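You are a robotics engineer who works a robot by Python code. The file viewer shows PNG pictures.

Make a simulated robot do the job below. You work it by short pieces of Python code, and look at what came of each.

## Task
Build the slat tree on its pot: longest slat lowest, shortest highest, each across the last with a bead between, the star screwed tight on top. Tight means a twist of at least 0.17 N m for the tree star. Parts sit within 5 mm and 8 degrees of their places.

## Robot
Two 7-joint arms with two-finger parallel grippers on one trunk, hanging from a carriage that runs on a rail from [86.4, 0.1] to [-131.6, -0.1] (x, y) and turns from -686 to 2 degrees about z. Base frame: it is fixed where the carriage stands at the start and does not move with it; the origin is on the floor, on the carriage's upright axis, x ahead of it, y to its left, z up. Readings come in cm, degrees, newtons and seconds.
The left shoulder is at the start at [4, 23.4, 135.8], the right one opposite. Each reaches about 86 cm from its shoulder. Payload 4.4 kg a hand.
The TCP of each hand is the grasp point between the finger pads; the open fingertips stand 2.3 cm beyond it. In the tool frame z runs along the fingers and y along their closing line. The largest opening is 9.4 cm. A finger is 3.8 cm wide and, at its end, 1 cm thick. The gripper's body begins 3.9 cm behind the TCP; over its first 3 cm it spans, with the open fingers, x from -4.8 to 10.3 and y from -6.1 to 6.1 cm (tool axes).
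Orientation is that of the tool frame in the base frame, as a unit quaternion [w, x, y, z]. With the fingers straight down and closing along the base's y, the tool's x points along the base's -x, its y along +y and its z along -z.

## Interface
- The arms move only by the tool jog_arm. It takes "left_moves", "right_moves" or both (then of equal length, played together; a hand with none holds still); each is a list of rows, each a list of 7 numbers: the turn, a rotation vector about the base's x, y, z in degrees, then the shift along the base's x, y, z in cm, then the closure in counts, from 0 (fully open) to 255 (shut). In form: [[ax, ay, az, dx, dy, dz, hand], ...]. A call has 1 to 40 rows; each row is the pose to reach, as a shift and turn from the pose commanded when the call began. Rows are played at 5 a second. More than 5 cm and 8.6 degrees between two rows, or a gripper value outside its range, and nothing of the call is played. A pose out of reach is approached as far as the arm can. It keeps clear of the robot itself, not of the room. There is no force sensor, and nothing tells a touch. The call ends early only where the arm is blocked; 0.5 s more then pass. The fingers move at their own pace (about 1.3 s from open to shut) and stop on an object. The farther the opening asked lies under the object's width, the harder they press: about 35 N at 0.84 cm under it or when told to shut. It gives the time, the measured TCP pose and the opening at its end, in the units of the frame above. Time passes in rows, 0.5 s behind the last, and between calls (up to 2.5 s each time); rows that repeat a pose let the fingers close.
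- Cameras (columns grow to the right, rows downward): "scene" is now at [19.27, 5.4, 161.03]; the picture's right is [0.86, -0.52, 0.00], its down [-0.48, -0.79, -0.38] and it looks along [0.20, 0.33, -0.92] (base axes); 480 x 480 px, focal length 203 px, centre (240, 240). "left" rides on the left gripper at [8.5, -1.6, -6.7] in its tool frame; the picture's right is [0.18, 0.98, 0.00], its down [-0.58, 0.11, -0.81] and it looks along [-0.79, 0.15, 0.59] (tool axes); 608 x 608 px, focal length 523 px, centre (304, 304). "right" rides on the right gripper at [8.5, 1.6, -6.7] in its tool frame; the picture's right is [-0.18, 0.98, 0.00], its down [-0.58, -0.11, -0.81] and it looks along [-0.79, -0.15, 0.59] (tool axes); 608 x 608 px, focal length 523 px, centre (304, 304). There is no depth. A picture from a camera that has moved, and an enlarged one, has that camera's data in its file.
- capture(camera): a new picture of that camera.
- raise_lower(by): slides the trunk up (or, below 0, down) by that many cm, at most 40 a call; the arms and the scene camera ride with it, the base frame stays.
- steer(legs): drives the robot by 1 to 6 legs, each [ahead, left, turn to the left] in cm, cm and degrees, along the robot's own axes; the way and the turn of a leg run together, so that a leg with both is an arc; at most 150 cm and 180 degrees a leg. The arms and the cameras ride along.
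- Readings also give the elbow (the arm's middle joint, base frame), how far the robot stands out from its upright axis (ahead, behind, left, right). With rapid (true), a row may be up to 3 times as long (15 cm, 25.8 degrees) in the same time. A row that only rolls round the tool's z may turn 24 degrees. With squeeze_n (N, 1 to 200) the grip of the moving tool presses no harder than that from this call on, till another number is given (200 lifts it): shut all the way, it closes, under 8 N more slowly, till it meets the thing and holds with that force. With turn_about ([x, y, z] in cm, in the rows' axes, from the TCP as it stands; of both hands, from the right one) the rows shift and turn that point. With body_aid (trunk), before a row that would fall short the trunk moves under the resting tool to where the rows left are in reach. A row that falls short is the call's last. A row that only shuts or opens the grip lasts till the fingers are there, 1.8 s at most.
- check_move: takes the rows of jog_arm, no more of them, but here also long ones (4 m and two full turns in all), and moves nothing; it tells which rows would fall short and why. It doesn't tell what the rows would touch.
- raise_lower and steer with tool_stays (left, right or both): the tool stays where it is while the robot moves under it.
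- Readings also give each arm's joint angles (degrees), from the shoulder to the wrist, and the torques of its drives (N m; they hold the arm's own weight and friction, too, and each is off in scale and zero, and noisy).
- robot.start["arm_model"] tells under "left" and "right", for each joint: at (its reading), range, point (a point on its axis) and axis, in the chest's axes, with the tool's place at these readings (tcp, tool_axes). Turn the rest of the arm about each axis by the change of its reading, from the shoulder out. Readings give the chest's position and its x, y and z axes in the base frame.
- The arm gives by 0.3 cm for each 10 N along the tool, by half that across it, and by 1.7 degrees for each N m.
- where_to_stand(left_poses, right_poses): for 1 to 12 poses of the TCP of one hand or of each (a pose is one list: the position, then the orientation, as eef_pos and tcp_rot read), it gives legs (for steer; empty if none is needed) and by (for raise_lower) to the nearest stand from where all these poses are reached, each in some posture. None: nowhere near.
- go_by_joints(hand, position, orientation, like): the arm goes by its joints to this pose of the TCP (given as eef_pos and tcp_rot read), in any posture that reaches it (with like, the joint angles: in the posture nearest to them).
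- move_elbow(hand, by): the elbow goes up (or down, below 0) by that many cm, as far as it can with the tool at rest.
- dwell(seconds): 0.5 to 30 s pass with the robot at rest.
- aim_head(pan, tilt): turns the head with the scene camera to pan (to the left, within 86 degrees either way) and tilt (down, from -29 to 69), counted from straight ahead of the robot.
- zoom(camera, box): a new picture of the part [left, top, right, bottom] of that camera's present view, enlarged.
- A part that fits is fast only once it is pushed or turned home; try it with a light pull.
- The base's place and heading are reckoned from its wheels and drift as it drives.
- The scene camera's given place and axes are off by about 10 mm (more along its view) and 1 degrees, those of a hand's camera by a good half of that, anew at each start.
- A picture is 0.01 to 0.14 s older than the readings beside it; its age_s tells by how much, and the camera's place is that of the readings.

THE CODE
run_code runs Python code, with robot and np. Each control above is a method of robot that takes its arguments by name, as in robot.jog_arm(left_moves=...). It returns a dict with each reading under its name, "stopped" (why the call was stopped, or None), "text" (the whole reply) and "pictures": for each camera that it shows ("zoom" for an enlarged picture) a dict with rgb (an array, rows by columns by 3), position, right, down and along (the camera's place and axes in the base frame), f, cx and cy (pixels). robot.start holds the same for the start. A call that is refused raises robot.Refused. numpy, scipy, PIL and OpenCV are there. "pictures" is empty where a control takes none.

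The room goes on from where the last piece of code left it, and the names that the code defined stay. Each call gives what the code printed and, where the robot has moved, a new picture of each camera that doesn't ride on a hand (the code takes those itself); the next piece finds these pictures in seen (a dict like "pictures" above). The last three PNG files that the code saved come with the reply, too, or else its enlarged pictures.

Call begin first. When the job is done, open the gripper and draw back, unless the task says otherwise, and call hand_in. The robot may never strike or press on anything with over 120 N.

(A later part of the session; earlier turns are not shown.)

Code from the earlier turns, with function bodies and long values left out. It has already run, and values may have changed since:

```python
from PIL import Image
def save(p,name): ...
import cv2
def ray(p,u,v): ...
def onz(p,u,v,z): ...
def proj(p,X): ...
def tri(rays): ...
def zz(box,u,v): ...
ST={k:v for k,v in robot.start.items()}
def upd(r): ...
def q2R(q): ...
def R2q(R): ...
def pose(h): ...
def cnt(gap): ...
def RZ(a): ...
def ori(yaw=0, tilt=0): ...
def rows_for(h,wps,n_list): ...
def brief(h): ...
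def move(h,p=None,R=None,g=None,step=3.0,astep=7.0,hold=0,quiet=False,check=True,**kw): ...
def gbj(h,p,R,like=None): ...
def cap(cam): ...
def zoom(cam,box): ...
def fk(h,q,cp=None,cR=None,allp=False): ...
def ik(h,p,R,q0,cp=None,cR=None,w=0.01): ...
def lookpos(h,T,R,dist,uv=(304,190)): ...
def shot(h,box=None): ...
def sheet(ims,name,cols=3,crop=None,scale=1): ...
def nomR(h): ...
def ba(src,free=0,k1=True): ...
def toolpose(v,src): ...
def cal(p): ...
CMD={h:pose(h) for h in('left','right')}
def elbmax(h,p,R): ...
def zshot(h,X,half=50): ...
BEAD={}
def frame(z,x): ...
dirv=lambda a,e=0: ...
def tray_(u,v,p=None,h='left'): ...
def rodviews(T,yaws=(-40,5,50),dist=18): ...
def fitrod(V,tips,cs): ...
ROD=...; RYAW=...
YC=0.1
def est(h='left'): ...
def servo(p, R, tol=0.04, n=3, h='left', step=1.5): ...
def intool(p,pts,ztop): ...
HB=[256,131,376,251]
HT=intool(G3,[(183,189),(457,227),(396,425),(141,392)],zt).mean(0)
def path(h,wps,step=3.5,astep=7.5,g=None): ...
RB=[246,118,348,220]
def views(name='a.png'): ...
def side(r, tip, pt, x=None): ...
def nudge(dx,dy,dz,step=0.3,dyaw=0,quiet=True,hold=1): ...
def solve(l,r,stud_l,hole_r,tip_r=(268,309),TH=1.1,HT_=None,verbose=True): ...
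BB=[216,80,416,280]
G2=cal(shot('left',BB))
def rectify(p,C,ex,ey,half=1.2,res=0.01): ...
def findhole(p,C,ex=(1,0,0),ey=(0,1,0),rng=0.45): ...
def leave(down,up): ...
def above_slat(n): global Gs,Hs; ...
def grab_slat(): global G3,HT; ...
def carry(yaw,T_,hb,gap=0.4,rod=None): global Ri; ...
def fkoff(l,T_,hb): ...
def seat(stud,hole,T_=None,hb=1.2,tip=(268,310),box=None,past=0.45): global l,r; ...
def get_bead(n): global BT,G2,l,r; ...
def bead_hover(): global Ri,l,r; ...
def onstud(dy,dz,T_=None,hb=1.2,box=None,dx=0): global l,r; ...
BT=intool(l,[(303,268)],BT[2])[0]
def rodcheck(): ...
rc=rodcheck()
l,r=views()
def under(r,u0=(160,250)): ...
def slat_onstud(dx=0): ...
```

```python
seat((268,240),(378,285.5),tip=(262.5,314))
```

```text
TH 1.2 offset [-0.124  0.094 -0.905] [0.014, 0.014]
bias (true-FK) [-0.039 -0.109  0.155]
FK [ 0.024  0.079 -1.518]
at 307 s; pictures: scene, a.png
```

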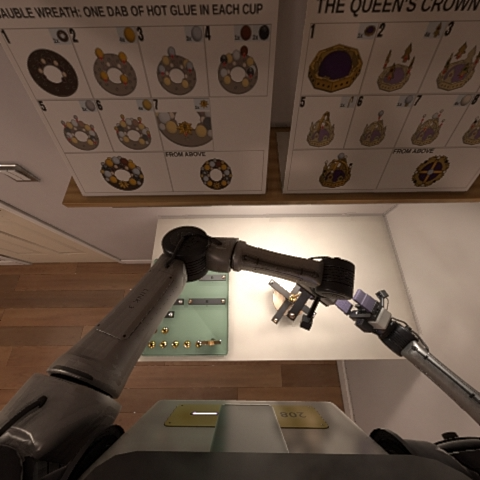

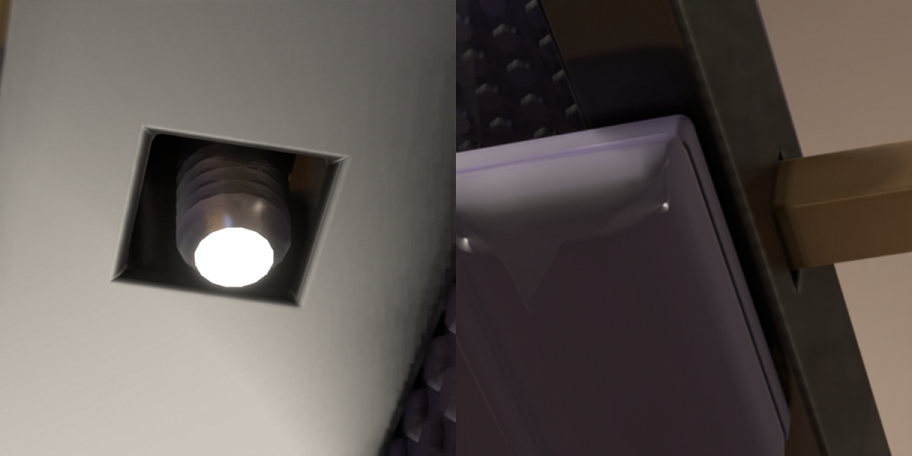

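```python
def rodok():
    a=rodcheck(); assert abs(a[0]-357)<14,'rod moved?'
def bead_cycle(n):
    get_bead(n); rodok(); bead_hover()
    fo=fkoff(l,BT,0.56); onstud(0.05-fo[1],-0.80-fo[2],BT,0.56,BB,dx=-fo[0])
V=leave(4.1,7.7); sheet(V,'b.png',4,scale=0.5)
bead_cycle('B2')
```

```text
left t=315.9 p=[ 46.13  18.01 106.14] err=[0.13 0.01 0.14] rerr=[0. 0. 0.] gap=4.34 elb=[19.61, 35.58, 129.22] q=[59.0, 8.7, -120.8, 123.1, 44.7, -81.7, 37.6]
left t=318.9 p=[14.77 17.5  94.98] err=[ 0.073 -0.027  0.11 ] rerr=[ 0.    -0.115  0.   ] gap=3.71 elb=[-8.67, 18.85, 133.81] q=[45.3, 59.6, -123.7, 118.1, 19.1, -51.2, 5.6]
servo 1 [-0.042  0.012 -0.115] [0.026 0.017 0.023]
bead px off 2.0 8052
servo 0 [-0.02  -0.073  0.074] [ 0.078 -0.063  0.003]
left t=323.7 p=[14.57 17.43 88.83] err=[ 0.038  0.035 -0.043] rerr=[ 0.    -0.115  0.   ] gap=2.42 elb=[-6.31, 19.34, 130.12] q=[39.7, 53.6, -122.0, 106.0, 17.5, -45.2, 7.1]
vb 471 BT [0.456 0.094 1.816]
rod (356, 393)
left t=329.6 p=[ 59.97  19.09 120.73] err=[-0.03  0.09  0.23] rerr=[ 0.    -0.115  0.   ] gap=2.42 elb=[32.39, 35.63, 132.56] q=[61.9, -10.6, -97.3, 115.6, 64.2, -100.1, 36.6]
left t=331.4 p=[ 64.97  29.37 120.67] err=[ 0.138 -0.006  0.082] rerr=[-0.104 -0.049 -0.061] gap=2.42 elb=[33.03, 36.25, 132.81] q=[62.0, -11.8, -89.1, 96.7, 63.4, -99.1, 67.4]
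servo 1 [ 0.051 -0.033 -0.116] [-0.139 -0.23  -0.117]
FK [0.07  0.032 0.383]
FK [ 0.009  0.174 -0.658]
at 335 s; pictures: scene, b.png, a.png
```

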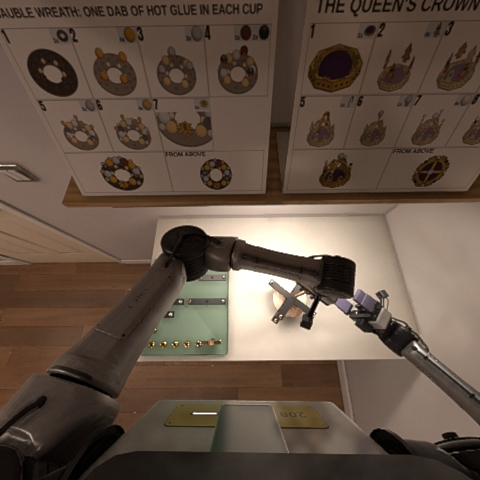

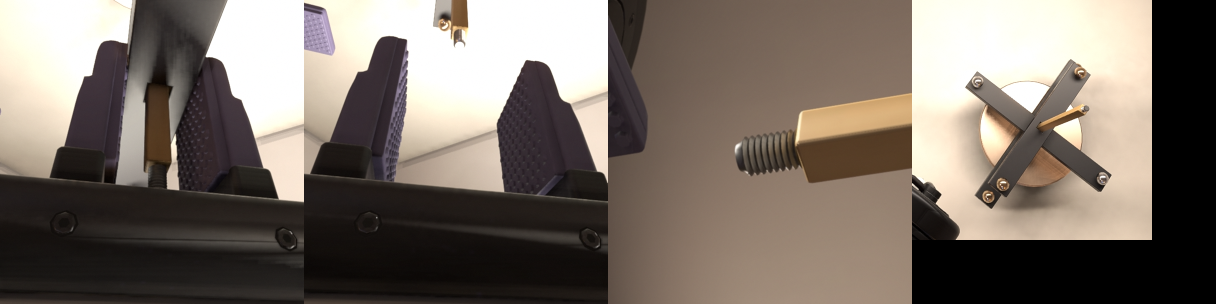

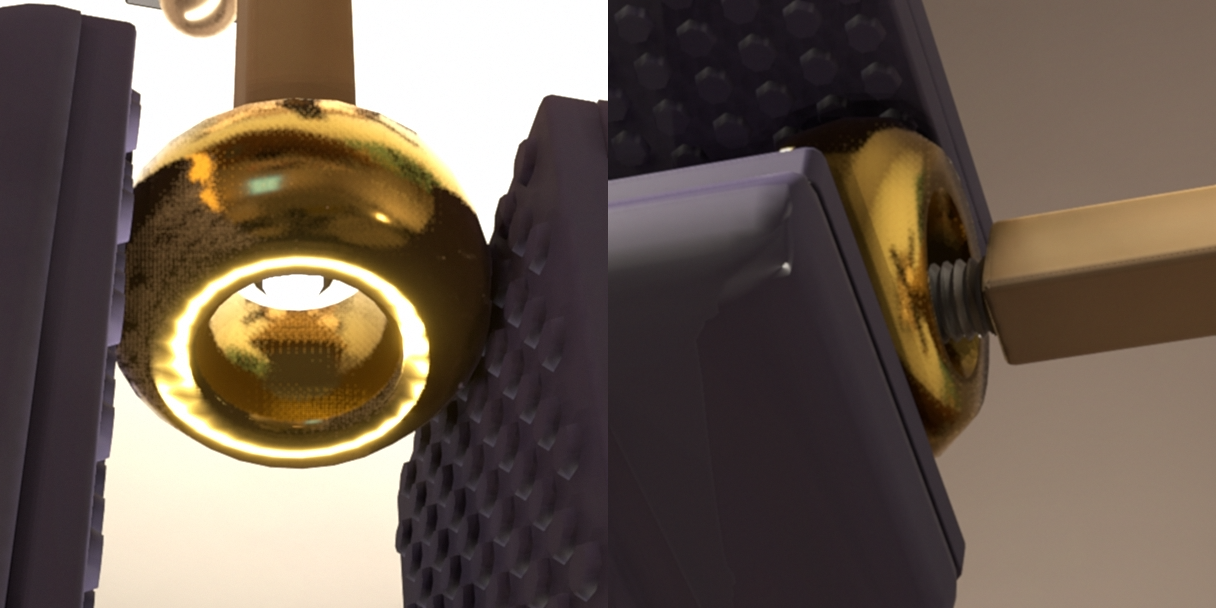

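```python
seat((293,281),(346,284),BT,0.56,tip=(262,314),box=BB,past=0.7)
```

```text
TH 0.56 offset [ 0.005  0.137 -0.69 ] [0.014, 0.014]
bias (true-FK) [-0.004 -0.036 -0.032]
FK [-0.073 -0.045 -1.755]
at 337 s; pictures: scene, a.png
```

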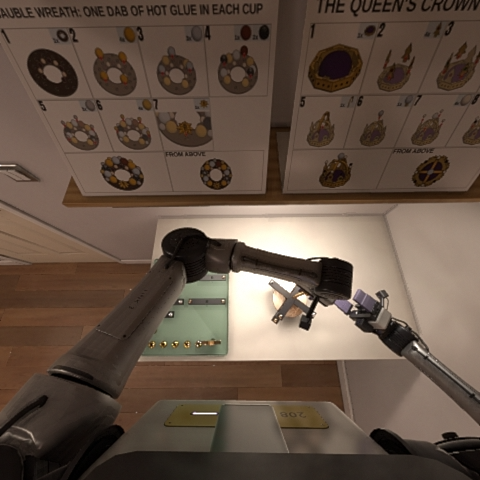

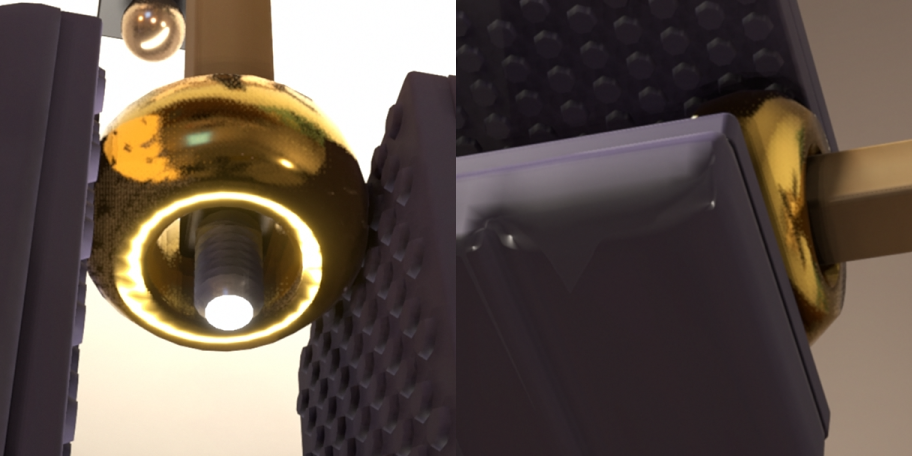

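```python
TIP=(263,313)
def slat_onstud(dx=0):
    uv,sc=under(r); o=side(r,TIP,uv); print(uv,round(sc,2),o); assert sc>0.35 and abs(o[1])<0.4
    fo=fkoff(l,HT,1.2)
    onstud(-o[1]-0.04,-0.85-(o[2]+fo[2])/2,dx=dx-fo[0]*0.7)
def slat_cycle(n,yaw):
    global l,r
    above_slat(n); grab_slat(); rodok(); carry(yaw,HT,1.2)
    l,r=views(); print('FK',fkoff(l,HT,1.2)); slat_onstud(0.1 if yaw<0 else 0.02)
V=leave(3.75,7.8); sheet(V,'b.png',4,scale=0.5)
slat_cycle('L4',RYAW-90)
```

```text
left t=346.4 p=[ 46.26  18.04 106.18] err=[0.26 0.04 0.18] rerr=[ 0.115 -0.115  0.   ] gap=4.39 elb=[19.34, 35.61, 128.97] q=[58.9, 8.8, -120.6, 123.1, 44.5, -81.6, 37.4]
left t=349.4 p=[14.1  38.89 93.56] err=[ 0.09   0.242 -0.04 ] rerr=[-0.114  0.115 -0.158] gap=3.75 elb=[-3.03, 28.48, 135.86] q=[62.8, 46.8, -123.7, 91.7, 59.2, -40.5, -24.1]
L4 [15.635 38.558 87.6  ] [ 0.125 -0.09   0.   ] (np.float64(0.97), np.float64(0.94), 1.43)
servo 1 [ 0.03  -0.056 -0.08 ] [-0.135  0.061  0.05 ]
servo 0 [-0.147 -0.055 -0.034] [-0.124  0.049 -0.003]
left t=354.3 p=[16.   38.35 88.89] err=[ 0.077 -0.022  0.024] rerr=[ 0.     0.115 -0.158] gap=2.55 elb=[-0.21, 28.95, 132.09] q=[56.9, 41.0, -122.4, 83.7, 57.7, -37.6, -22.6]
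HT [0.275 0.045 1.337] (np.float64(0.99), np.float64(0.95), 1.28)
rod (355, 391)
left t=360.1 p=[ 60.17  19.22 120.63] err=[0.17 0.22 0.13] rerr=[0.    0.115 0.229] gap=2.55 elb=[32.56, 35.63, 132.03] q=[60.9, -10.8, -96.5, 115.2, 63.7, -101.4, 36.0]
left t=361.8 p=[ 64.85  29.01 120.62] err=[ 0.207  0.205 -0.029] rerr=[0.078 0.216 0.009] gap=2.55 elb=[33.34, 37.6, 137.09] q=[69.9, -12.0, -95.6, 97.6, 70.3, -91.5, -18.3]
servo 1 [ 0.048  0.034 -0.019] [-0.32   0.025 -0.203]
FK [0.048 0.02  0.379]
(np.float64(208.5), np.float64(310.5)) 1.34 [0.    0.081 0.434]
FK [ 0.1   -0.145 -0.951]
at 365 s; pictures: scene, b.png, a.png
```

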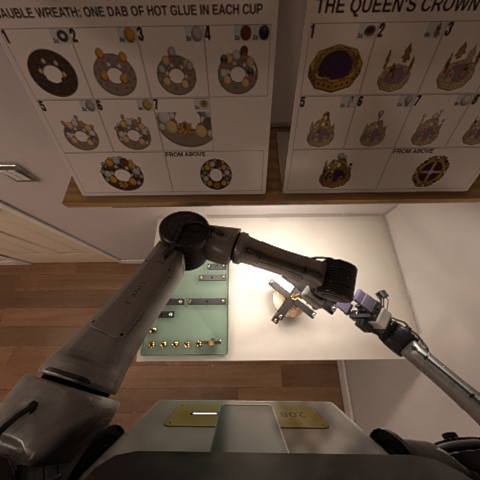

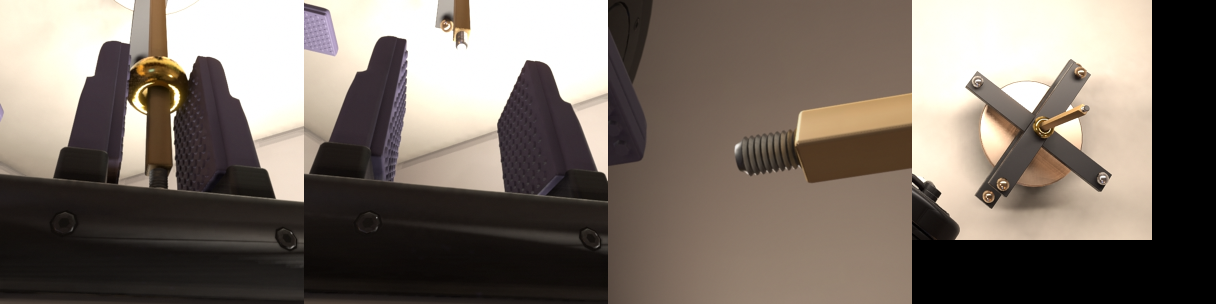

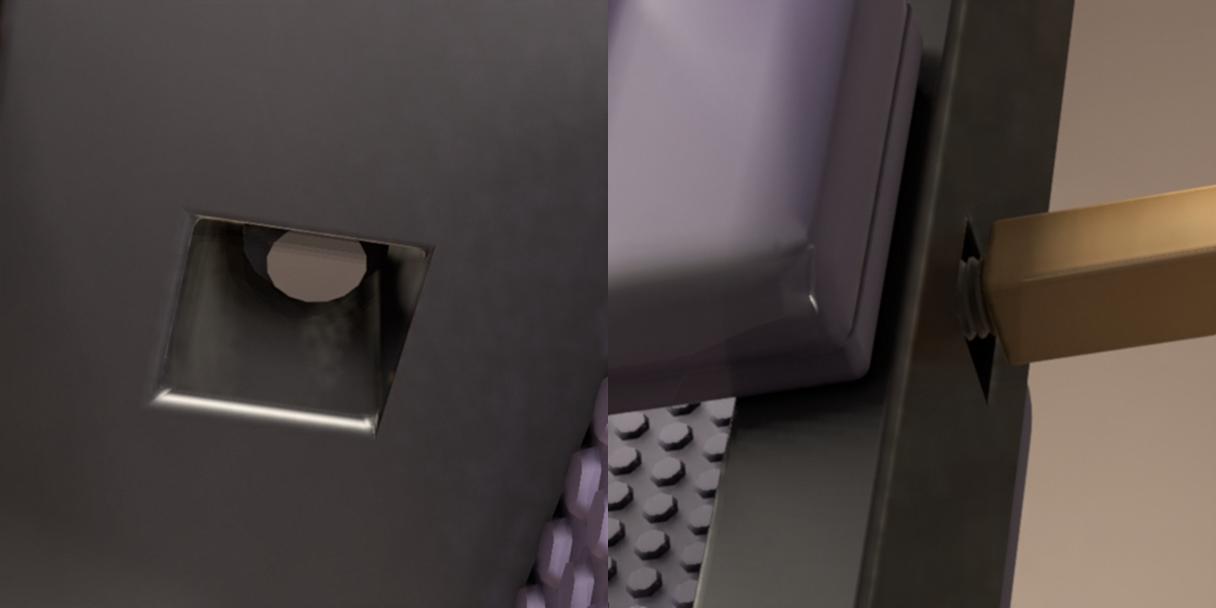

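```python
HT[1]=0.07; HT[0]=0.30
seat((317,263),(370.5,309),tip=(262,314))
```

```text
TH 1.2 offset [-0.042 -0.096 -0.848] [0.013, 0.013]
bias (true-FK) [-0.139  0.014  0.103]
FK [ 0.137  0.002 -1.616]
at 367 s; pictures: scene, a.png
```

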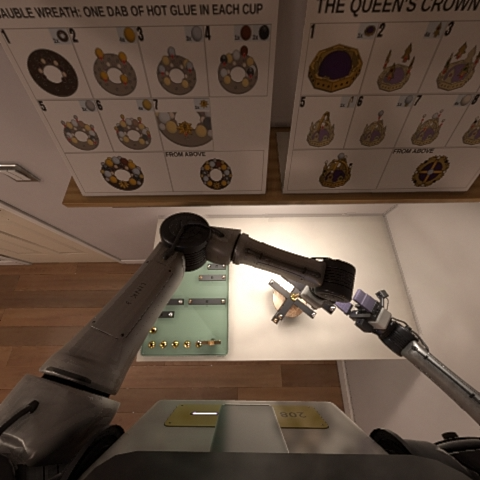

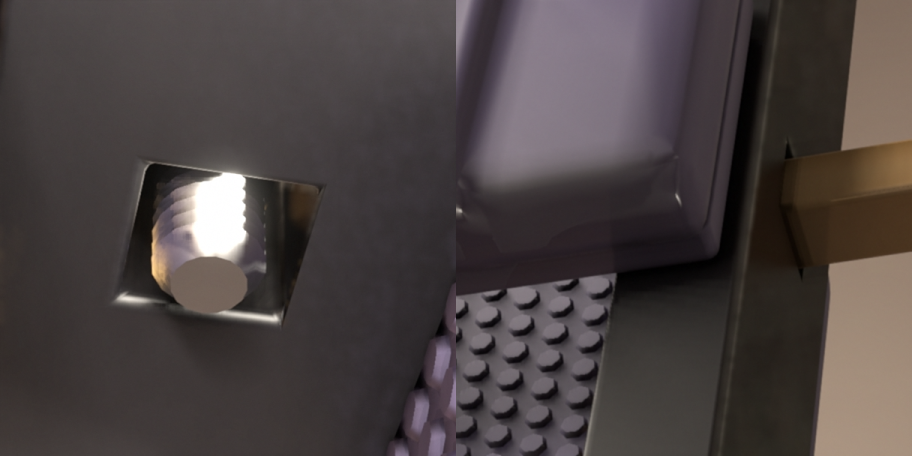

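```python
BEAD['B1']=np.array([9.66,17.58,87.05])
def bead_cycle(n):
    get_bead(n); rodok(); bead_hover()
    fo=fkoff(l,BT,0.56); onstud(-0.02-fo[1],-0.85-fo[2],BT,0.56,BB,dx=-fo[0])
V=leave(4.1,7.7); sheet(V,'b.png',4,scale=0.5)
bead_cycle('B1')
```

```text
left t=376.7 p=[ 46.14  18.05 106.  ] err=[0.14 0.05 0.  ] rerr=[ 0.    -0.229  0.   ] gap=4.37 elb=[18.59, 35.06, 128.34] q=[57.1, 9.9, -118.9, 123.2, 43.9, -83.1, 35.7]
left t=379.9 p=[10.13 17.62 94.78] err=[ 0.05  0.07 -0.09] rerr=[ 0.115 -0.115  0.   ] gap=3.7 elb=[-10.94, 15.74, 135.85] q=[44.9, 65.9, -122.4, 116.3, 20.4, -45.6, -0.7]
servo 1 [-0.055  0.06  -0.011] [0.029 0.009 0.015]
bead px off -1.1 8022
servo 0 [-0.115 -0.025 -0.059] [0.057 0.035 0.013]
left t=385.1 p=[10.02 17.54 88.66] err=[ 0.069  0.064 -0.255] rerr=[ 0.115 -0.115  0.   ] gap=2.39 elb=[-8.48, 16.86, 131.91] q=[38.9, 59.2, -120.6, 104.3, 18.2, -39.8, 2.1]
vb 480 BT [0.452 0.094 1.731]
rod (357, 393)
left t=390.9 p=[ 59.95  18.92 120.45] err=[-0.05 -0.08 -0.05] rerr=[ 0.    -0.115  0.115] gap=2.39 elb=[32.42, 36.0, 132.21] q=[61.5, -10.6, -97.4, 115.6, 63.8, -100.3, 36.6]
left t=392.9 p=[ 65.04  29.42 120.54] err=[0.21  0.047 0.037] rerr=[-0.049  0.104  0.092] gap=2.39 elb=[33.25, 36.01, 132.88] q=[61.6, -11.8, -89.0, 96.4, 62.9, -99.4, 67.0]
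servo 1 [ 0.018 -0.067  0.038] [-0.057  0.011 -0.046]
FK [0.028 0.001 0.538]
FK [-0.002 -0.03  -0.826]
at 396 s; pictures: scene, b.png, a.png
```

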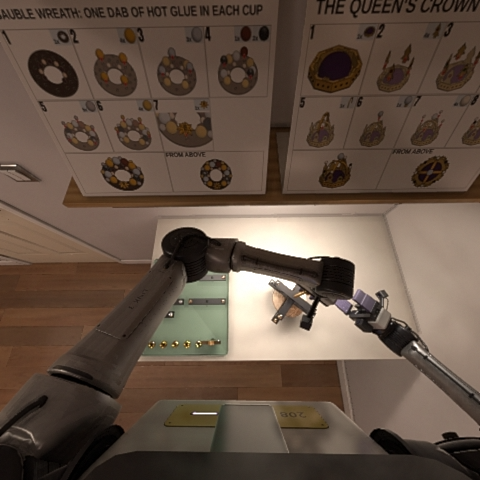

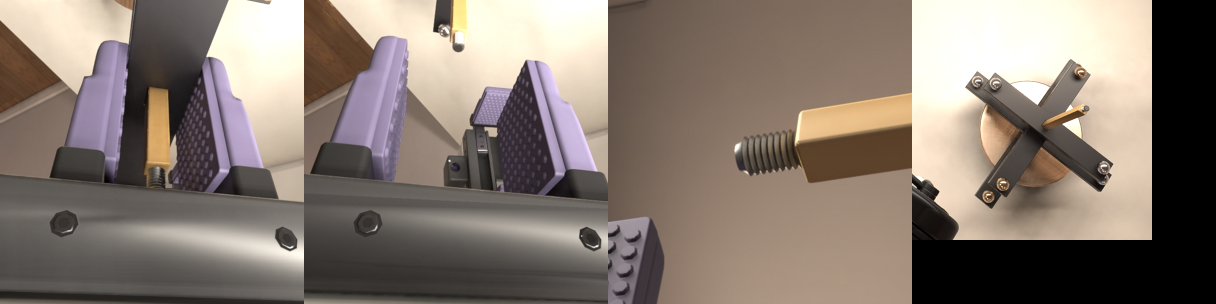

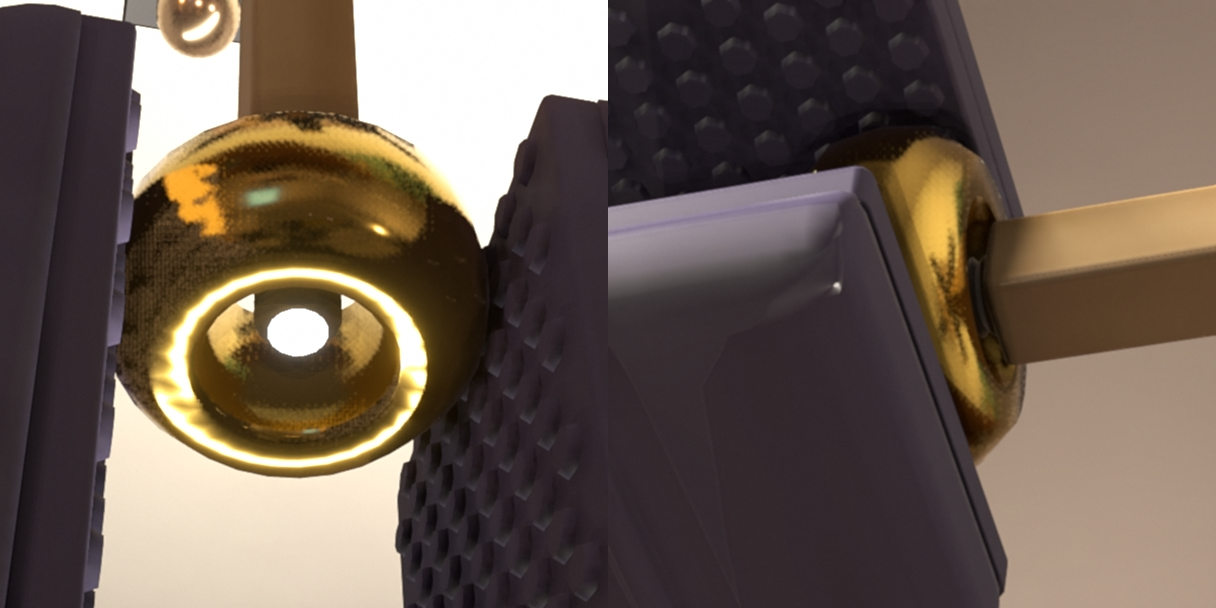

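```python
BT[1]-=0.025
seat((298,332),(383,291),BT,0.56,tip=(262,314),box=BB,past=0.7)
```

```text
TH 0.56 offset [ 0.008  0.036 -0.983] [0.004, 0.004]
bias (true-FK) [-0.009  0.082 -0.157]
FK [ 0.006 -0.049 -1.454]
at 399 s; pictures: scene, a.png
```

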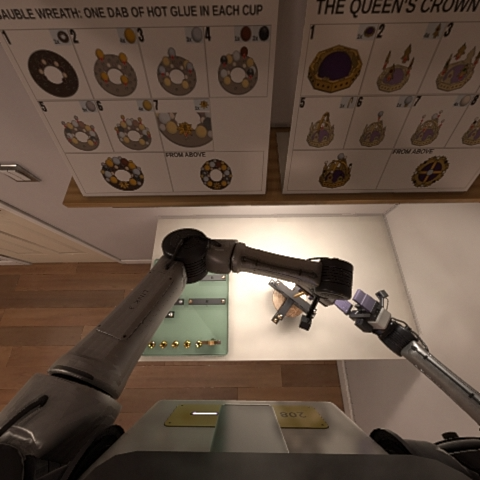

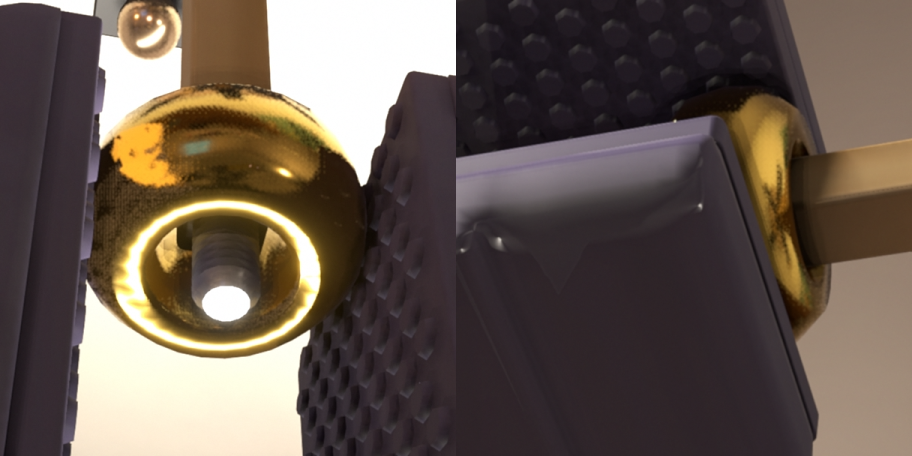

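```python
V=leave(3.85,7.8); sheet(V,'b.png',4,scale=0.5)
slat_cycle('R2',RYAW)
```

```text
left t=408.2 p=[ 46.04  18.19 105.94] err=[ 0.04  0.19 -0.06] rerr=[0.229 0.    0.229] gap=4.38 elb=[19.7, 35.58, 129.07] q=[58.4, 9.2, -120.4, 123.3, 44.2, -82.2, 37.3]
left t=410.4 p=[28.66 28.67 93.48] err=[-0.144  0.105 -0.12 ] rerr=[-0.115 -0.229 -0.273] gap=3.83 elb=[3.27, 30.78, 130.48] q=[56.8, 34.2, -125.1, 105.9, 38.6, -54.3, 9.0]
R2 [30.654 28.645 87.6  ] [0.35 0.08 0.  ] (np.float64(0.96), np.float64(0.94), 1.65)
servo 1 [0.084 0.027 0.057] [-0.008 -0.258 -0.133]
servo 0 [ 0.013 -0.079 -0.155] [-0.019  0.248 -0.244]
left t=415.3 p=[31.13 28.44 88.7 ] err=[ 0.113  0.065 -0.12 ] rerr=[-0.093  0.093 -0.232] gap=2.52 elb=[7.09, 30.53, 127.12] q=[51.4, 27.9, -123.9, 95.7, 38.4, -51.9, 8.5]
HT [0.49 0.05 1.17] (np.float64(0.98), np.float64(0.94), 1.45)
rod (360, 363)
left t=420.2 p=[ 60.17  18.99 120.73] err=[ 0.17 -0.01  0.23] rerr=[ 0.    -0.115  0.115] gap=2.52 elb=[32.49, 35.77, 132.9] q=[62.4, -10.8, -97.5, 115.6, 64.5, -99.6, 37.0]
left t=422.3 p=[ 64.97  29.44 120.64] err=[0.16  0.079 0.158] rerr=[-0.055 -0.153  0.092] gap=2.52 elb=[33.14, 36.61, 133.6] q=[63.0, -11.5, -90.0, 96.7, 64.2, -97.9, 67.7]
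servo 1 [-0.028  0.043 -0.048] [-0.08  -0.197  0.013]
FK [-0.02   0.039  0.351]
(np.float64(211.5), np.float64(310.5)) 1.29 [0.    0.077 0.41 ]
FK [ 0.019 -0.166 -0.748]
at 426 s; pictures: scene, b.png, a.png
```

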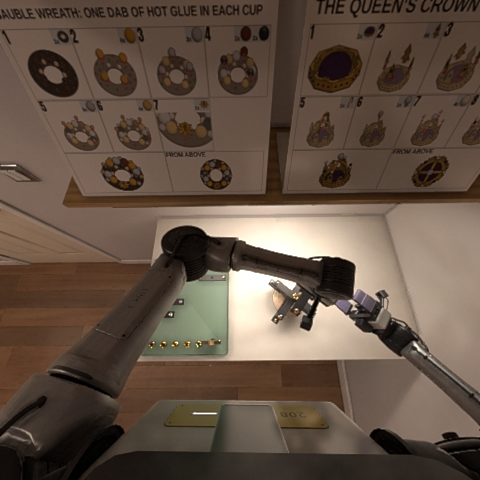

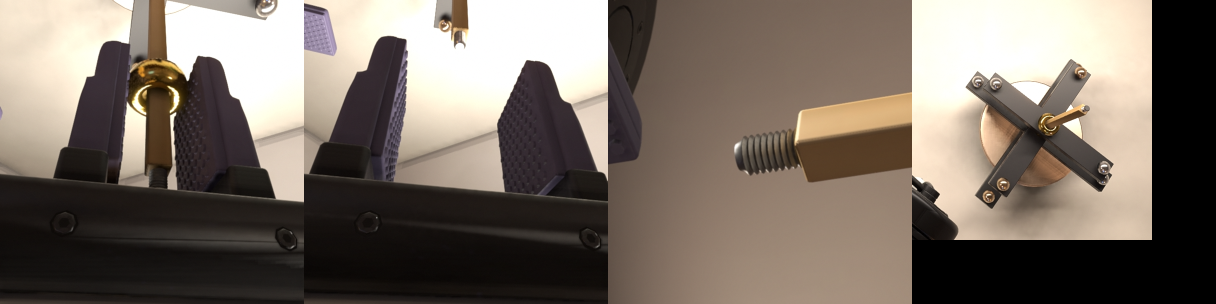

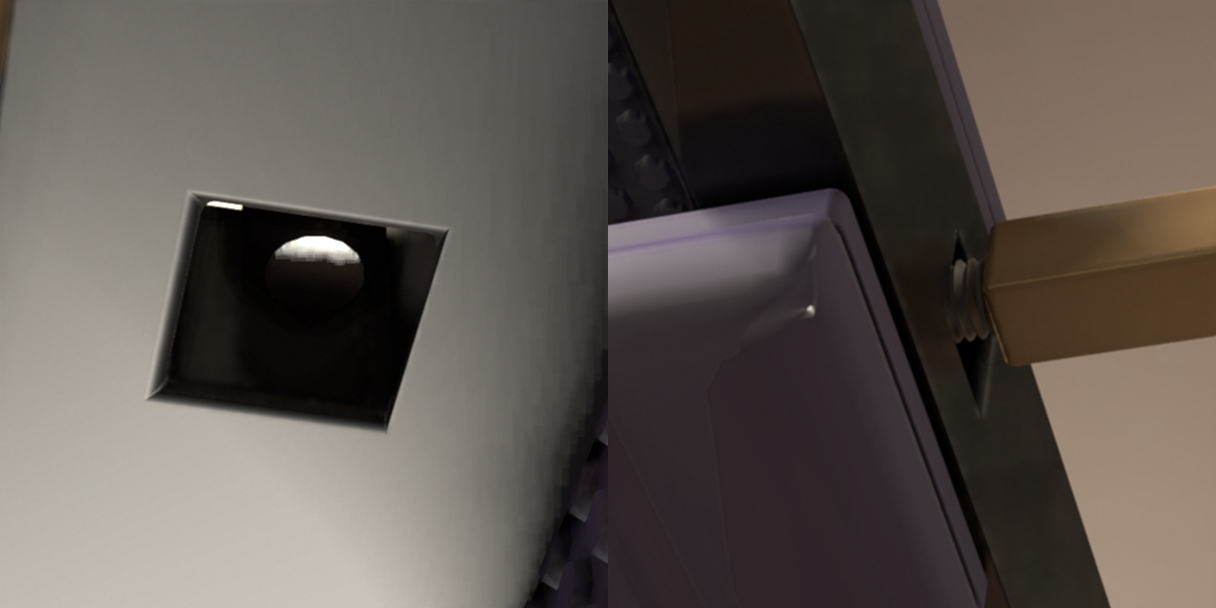

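```python
HT[1]=0.075
def trim(stud,hole,T_=None,hb=1.2,tip=(262,314),box=None,gain=0.8):
    global l,r
    T_=HT if T_ is None else T_
    X=solve(l,r,stud,hole,tip,TH=hb,HT_=T_)
    nudge(-X[0]*gain,-X[1]*gain,-0.9-X[2])
    l=cal(shot('left',HB if box is None else box)); r=cal(shot('right',RB)); sheet([l,r],'a.png',2); print('FK',fkoff(l,T_,hb))
trim((315,275),(362,324))
```

```text
TH 1.2 offset [-0.021 -0.177 -0.768] [0.011, 0.011]
FK [-0.031 -0.041 -0.945]
at 426 s; pictures: scene, a.png
```

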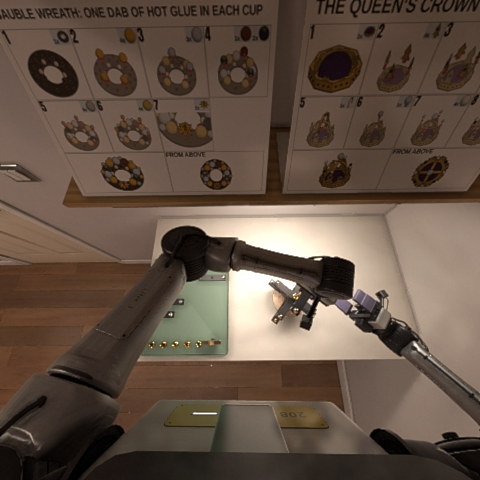

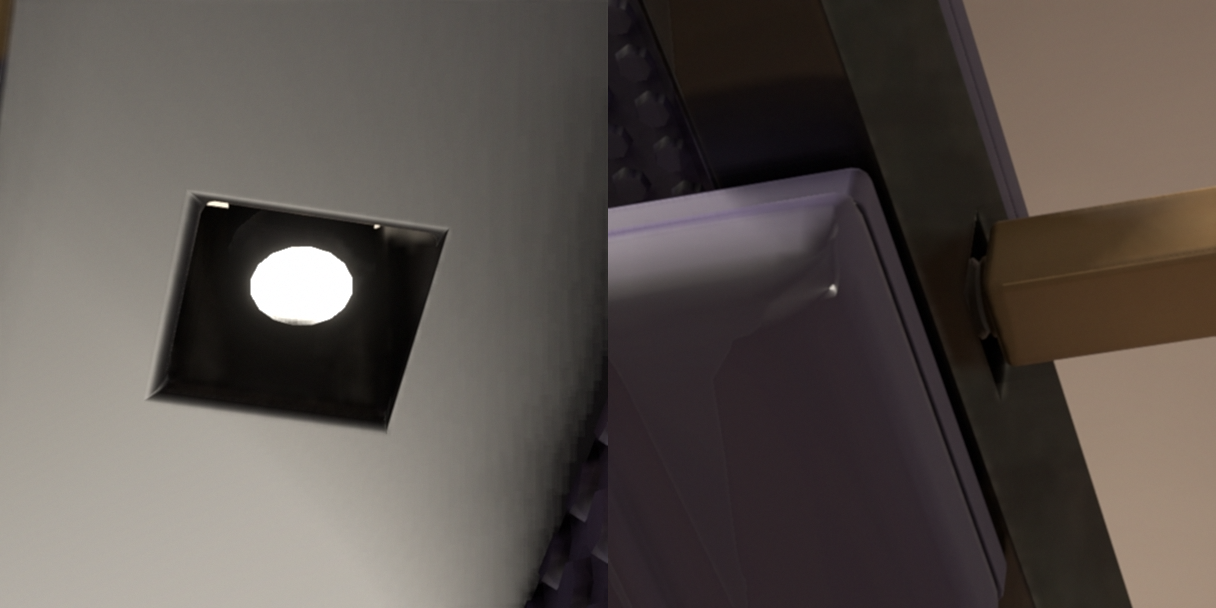

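```python
seat((301.5,286),(382,305),tip=(262,315))
```

```text
TH 1.2 offset [-0.019 -0.055 -0.95 ] [0.007, 0.007]
bias (true-FK) [ 0.013 -0.014 -0.005]
FK [-0.046  0.04  -1.561]
at 428 s; pictures: scene, a.png
```

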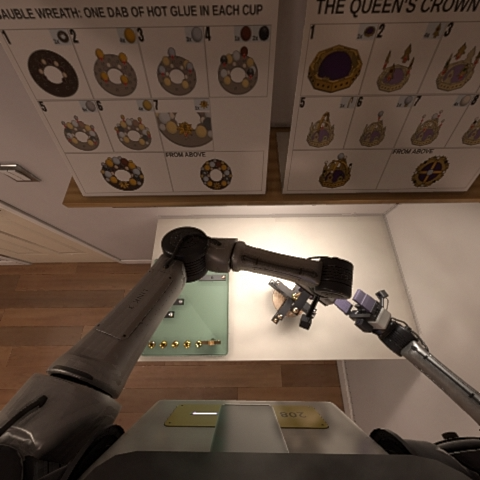

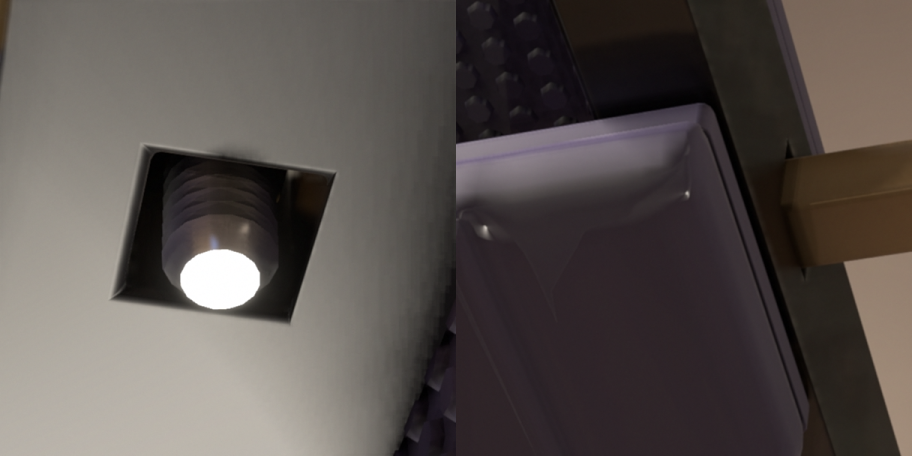

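```python
def get_bead(n,op=3.5):
    global BT,G2,l,r
    B=BEAD[n]+[0,0.07,0]; Rg=ori(0); Pg=B-Rg.apply([0.42,YC,0]); Pg[2]=88.9
    path('left',[([34,21,103],Rg),([Pg[0],Pg[1]+3,102],Rg),(Pg+[0,0,6],Rg)],g=cnt(op))
    servo(Pg+[0,0,2.3],Rg,0.08,2)
    a=cal(shot('left')); u,v=proj(a,B).round().astype(int); w=a['rgb'][max(0,v-60):v+60,u-60:u+60].astype(int)
    m=(w[...,0]-w[...,2]>40)&(w[...,0]>=w[...,1]-6); ys,xs=np.nonzero(m)
    uc=(np.percentile(xs,0.5)+np.percentile(xs,99.5))/2+u-60+0.5; print('bead px off',round(uc-u,1),m.sum()); assert m.sum()>3000 and abs(uc-u)<13
    dy=(onz(a,uc,v,87.08)-onz(a,*proj(a,B),87.08))[1]; Pg[1]+=dy*0.8+0.04
    servo(Pg,Rg,0.05,1,step=0.8)
    move('left',g=255,squeeze_n=15,hold=5); assert 2.2<ST['left_finger_gap']<2.7
    G2=cal(shot('left',BB)); zb=G2['TP'][0][2]-87.08
    col=G2['rgb'][:,290:312].astype(float).mean(1); vb=max(v for v in range(380,590) if col[v,0]>col[v,1]+2)+1
    BT=intool(G2,[(303-(vb-465)*0.2,vb-186)],zb)[0]; print('vb',vb,'BT',BT)
    move('left',CMD['left'][0]+[0,0,3],step=1,quiet=True)
BEAD['A1']=np.array([9.6,12.56,87.05])
V=leave(3.9,7.6); sheet(V,'b.png',4,scale=0.5)
bead_cycle('A1')
```

```text
left t=437.1 p=[ 46.14  18.01 106.14] err=[0.14 0.01 0.14] rerr=[ 0.115 -0.115  0.115] gap=4.35 elb=[19.34, 35.78, 129.31] q=[59.2, 8.6, -120.9, 123.4, 44.7, -81.7, 37.9]
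left t=440.8 p=[10.08 12.63 94.91] err=[0.06 0.1  0.01] rerr=[-0.115 -0.115  0.229] gap=3.52 elb=[-11.53, 14.17, 135.79] q=[38.5, 67.5, -122.4, 118.3, 11.3, -46.3, 5.1]
servo 1 [-0.024  0.073 -0.021] [ 0.2   -0.013  0.179]
bead px off -1.0 7530
servo 0 [ 0.075 -0.078 -0.035] [-0.247  0.074  0.23 ]
left t=445.9 p=[10.07 12.43 88.94] err=[0.114 0.063 0.074] rerr=[-0.028 -0.118  0.12 ] gap=2.4 elb=[-8.77, 15.01, 131.35] q=[34.2, 60.1, -121.9, 106.6, 9.0, -41.4, 9.7]
vb 483 BT [0.386 0.083 1.776]
rod (357, 393)
left t=451.9 p=[ 60.1   19.24 120.42] err=[ 0.1   0.24 -0.08] rerr=[-0.229  0.115  0.115] gap=2.4 elb=[32.53, 35.85, 131.84] q=[61.6, -10.5, -97.1, 115.2, 64.2, -100.1, 36.2]
left t=453.8 p=[ 64.9   29.38 120.42] err=[ 0.121  0.051 -0.128] rerr=[0.207 0.098 0.196] gap=2.4 elb=[33.28, 35.93, 132.78] q=[61.5, -11.7, -89.0, 96.5, 62.7, -99.5, 67.2]
servo 1 [ 0.047 -0.005  0.122] [-0.162  0.086 -0.172]
FK [0.052 0.06  0.623]
FK [-0.102 -0.005 -0.901]
at 458 s; pictures: scene, b.png, a.png
```

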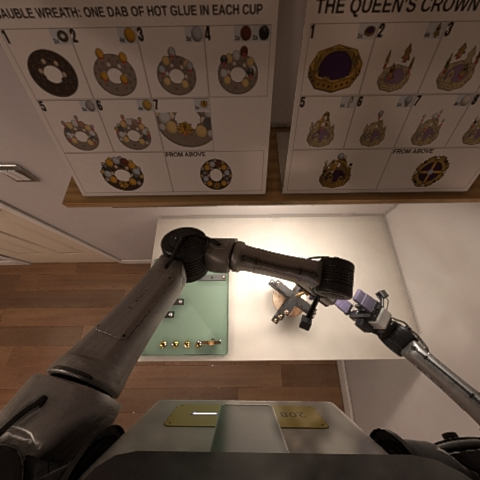

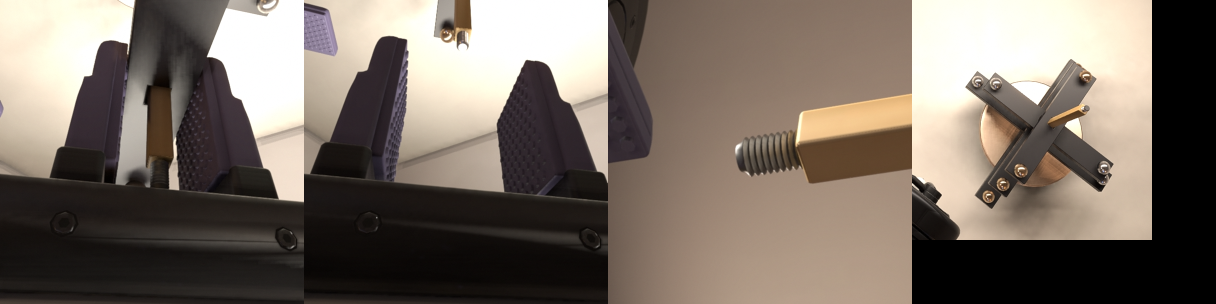

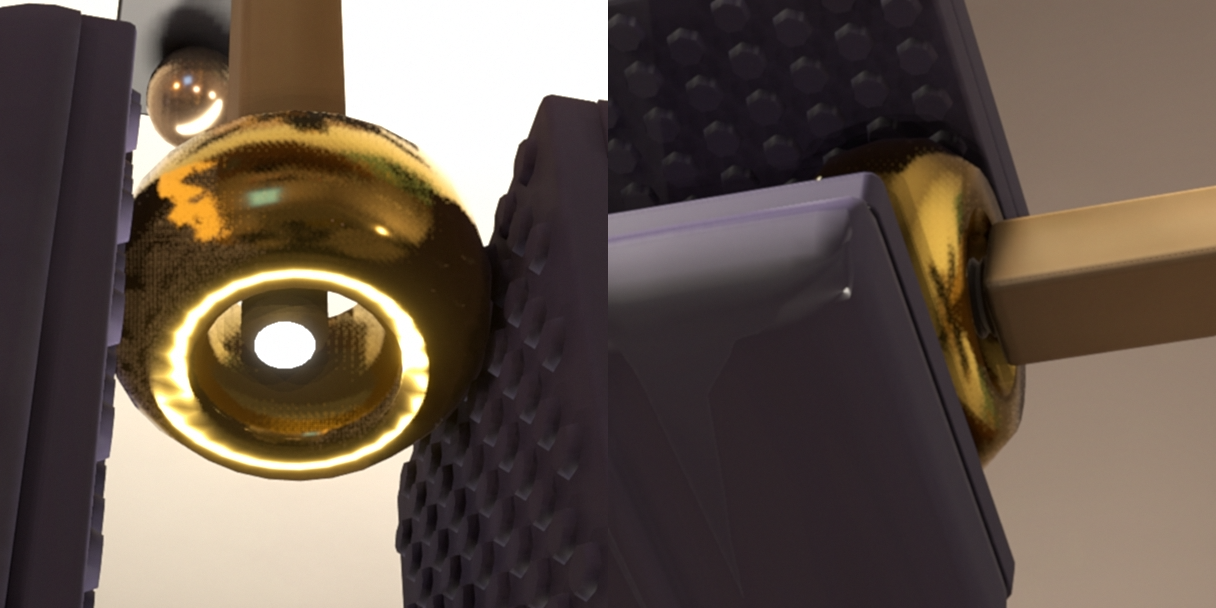

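```python
seat((285,345),(384,305),BT,0.56,tip=(263,315),box=BB,past=0.7)
```

```text
TH 0.56 offset [-0.134 -0.049 -0.927] [0.014, 0.014]
bias (true-FK) [-0.032 -0.045 -0.026]
FK [ 0.124  0.068 -1.653]
at 460 s; pictures: scene, a.png
```

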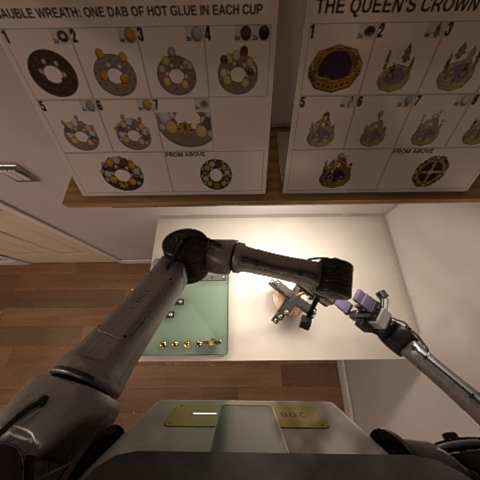

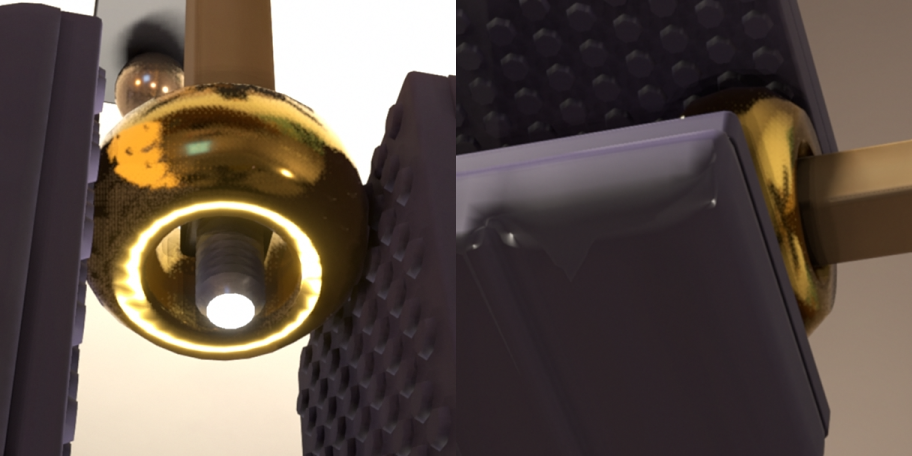

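```python
V=leave(3.85,7.8); sheet(V,'b.png',4,scale=0.5)
R=ori(5,-38); p=lookpos('left',[ROD[0],ROD[1],98],R,28,(304,190)); print(p)
move('left',p,R,g=0,hold=3); a=cal(shot('left',[130,20,480,370])); 
im=a['rgb'].copy()
for z in np.arange(90.95,104,2.5):
    u,v=proj(a,[ROD[0],ROD[1],z]); cv2.line(im,(int(u)-8,int(v)),(int(u)+8,int(v)),(255,0,0),1)
Image.fromarray(im[::-1,::-1]).save('a.png')
```

```text
left t=469.1 p=[ 45.93  18.04 106.18] err=[-0.07  0.04  0.18] rerr=[0.344 0.    0.   ] gap=4.42 elb=[18.96, 35.32, 129.03] q=[58.4, 9.3, -120.2, 123.5, 44.2, -82.4, 37.1]
[ 47.138  25.667 102.615]
left t=470.9 p=[ 47.24  25.67 102.78] err=[0.102 0.003 0.165] rerr=[-0.079 -0.107 -0.178] gap=9.39 elb=[7.35, 30.65, 127.46] q=[51.6, 28.0, -114.6, 115.6, 18.4, -38.1, 31.7]
at 471 s; pictures: scene, b.png, a.png
```

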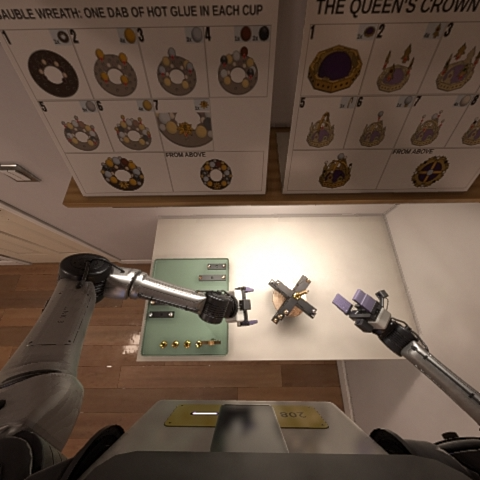

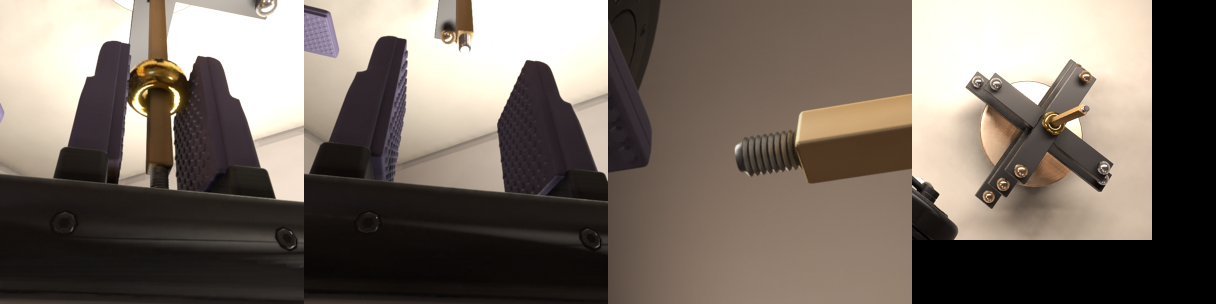

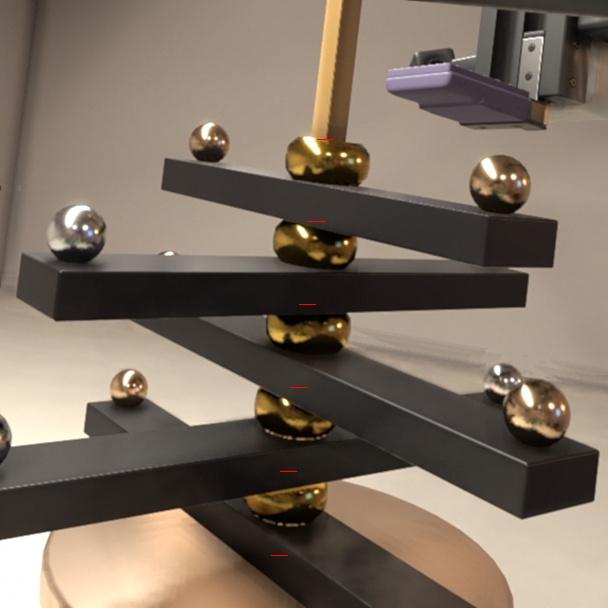

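```python
move('left',[42,22,106],ori(0),quiet=True)
TIP=(262,314)
def slat_onstud(dx=0):
    uv,sc=under(r); o=side(r,TIP,uv); print(uv,round(sc,2),o); assert sc>0.35 and abs(o[1])<0.4
    fo=fkoff(l,HT,1.2)
    onstud(-o[1]*0.8,-0.88-(o[2]+fo[2])/2,dx=dx-fo[0]*0.7)
slat_cycle('L2',RYAW-90)
```

```text
left t=475.7 p=[12.15 28.71 93.73] err=[0.036 0.049 0.13 ] rerr=[-0.229  0.115 -0.158] gap=3.92 elb=[-7.42, 22.73, 135.38] q=[55.8, 56.3, -123.3, 105.1, 40.2, -42.8, -11.7]
L2 [13.899 28.561 87.6  ] [ 0.285 -0.1    0.   ] (np.float64(0.97), np.float64(0.94), 1.65)
servo 1 [ 0.009  0.093 -0.017] [-0.209  0.085 -0.217]
servo 0 [0.036 0.276 0.002] [ 0.044 -0.189  0.292]
left t=480.7 p=[14.36 28.79 88.96] err=[0.108 0.297 0.106] rerr=[-0.078 -0.024  0.107] gap=2.55 elb=[-4.46, 23.78, 131.5] q=[49.8, 49.4, -121.2, 96.4, 38.2, -40.1, -8.6]
HT [0.455 0.05  1.327] (np.float64(0.97), np.float64(0.94), 1.59)
rod (360, 389)
left t=486.2 p=[ 59.98  19.05 120.62] err=[-0.02  0.05  0.12] rerr=[ 0.115 -0.229 -0.115] gap=2.55 elb=[32.03, 35.82, 131.91] q=[61.4, -10.4, -97.0, 115.8, 63.8, -100.6, 36.3]
left t=487.8 p=[ 64.87  28.89 120.73] err=[0.091 0.203 0.092] rerr=[-0.108  0.039 -0.099] gap=2.55 elb=[33.28, 37.83, 137.0] q=[70.3, -12.2, -95.8, 97.3, 70.9, -91.0, -18.3]
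servo 1 [-0.032  0.025  0.069] [-0.102  0.031  0.105]
FK [-0.034  0.02   0.468]
(np.float64(206.5), np.float64(313.5)) 1.33 [0.    0.067 0.445]
FK [ 0.127 -0.004 -0.977]
at 491 s; pictures: scene, a.png
```

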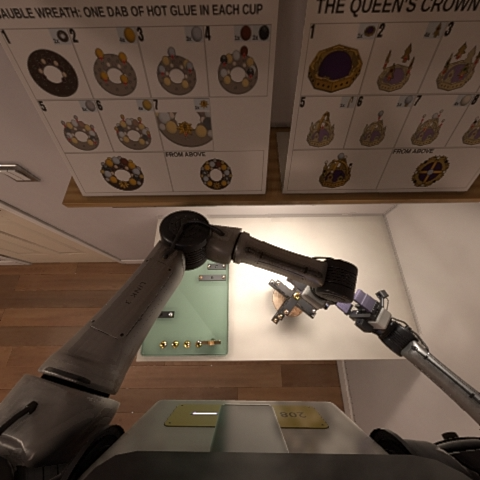

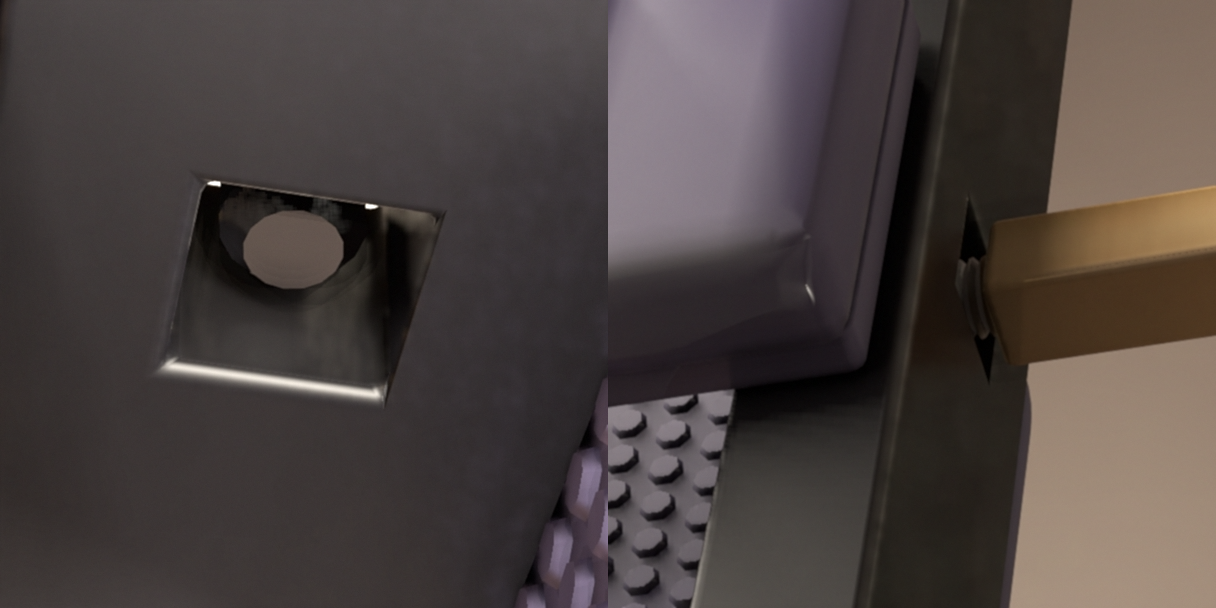

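```python
HT[1]=0.075; print(intool(l,[(191,171),(447,210),(385,408),(152,377)],HT[2]).mean(0))
seat((293.5,249.5),(371,290),tip=(262,314))
```

```text
[0.472 0.052 1.327]
TH 1.2 offset [-0.024  0.042 -0.877] [0.015, 0.015]
bias (true-FK) [-0.166  0.027  0.101]
FK [ 0.107  0.012 -1.549]
at 493 s; pictures: scene, a.png
```

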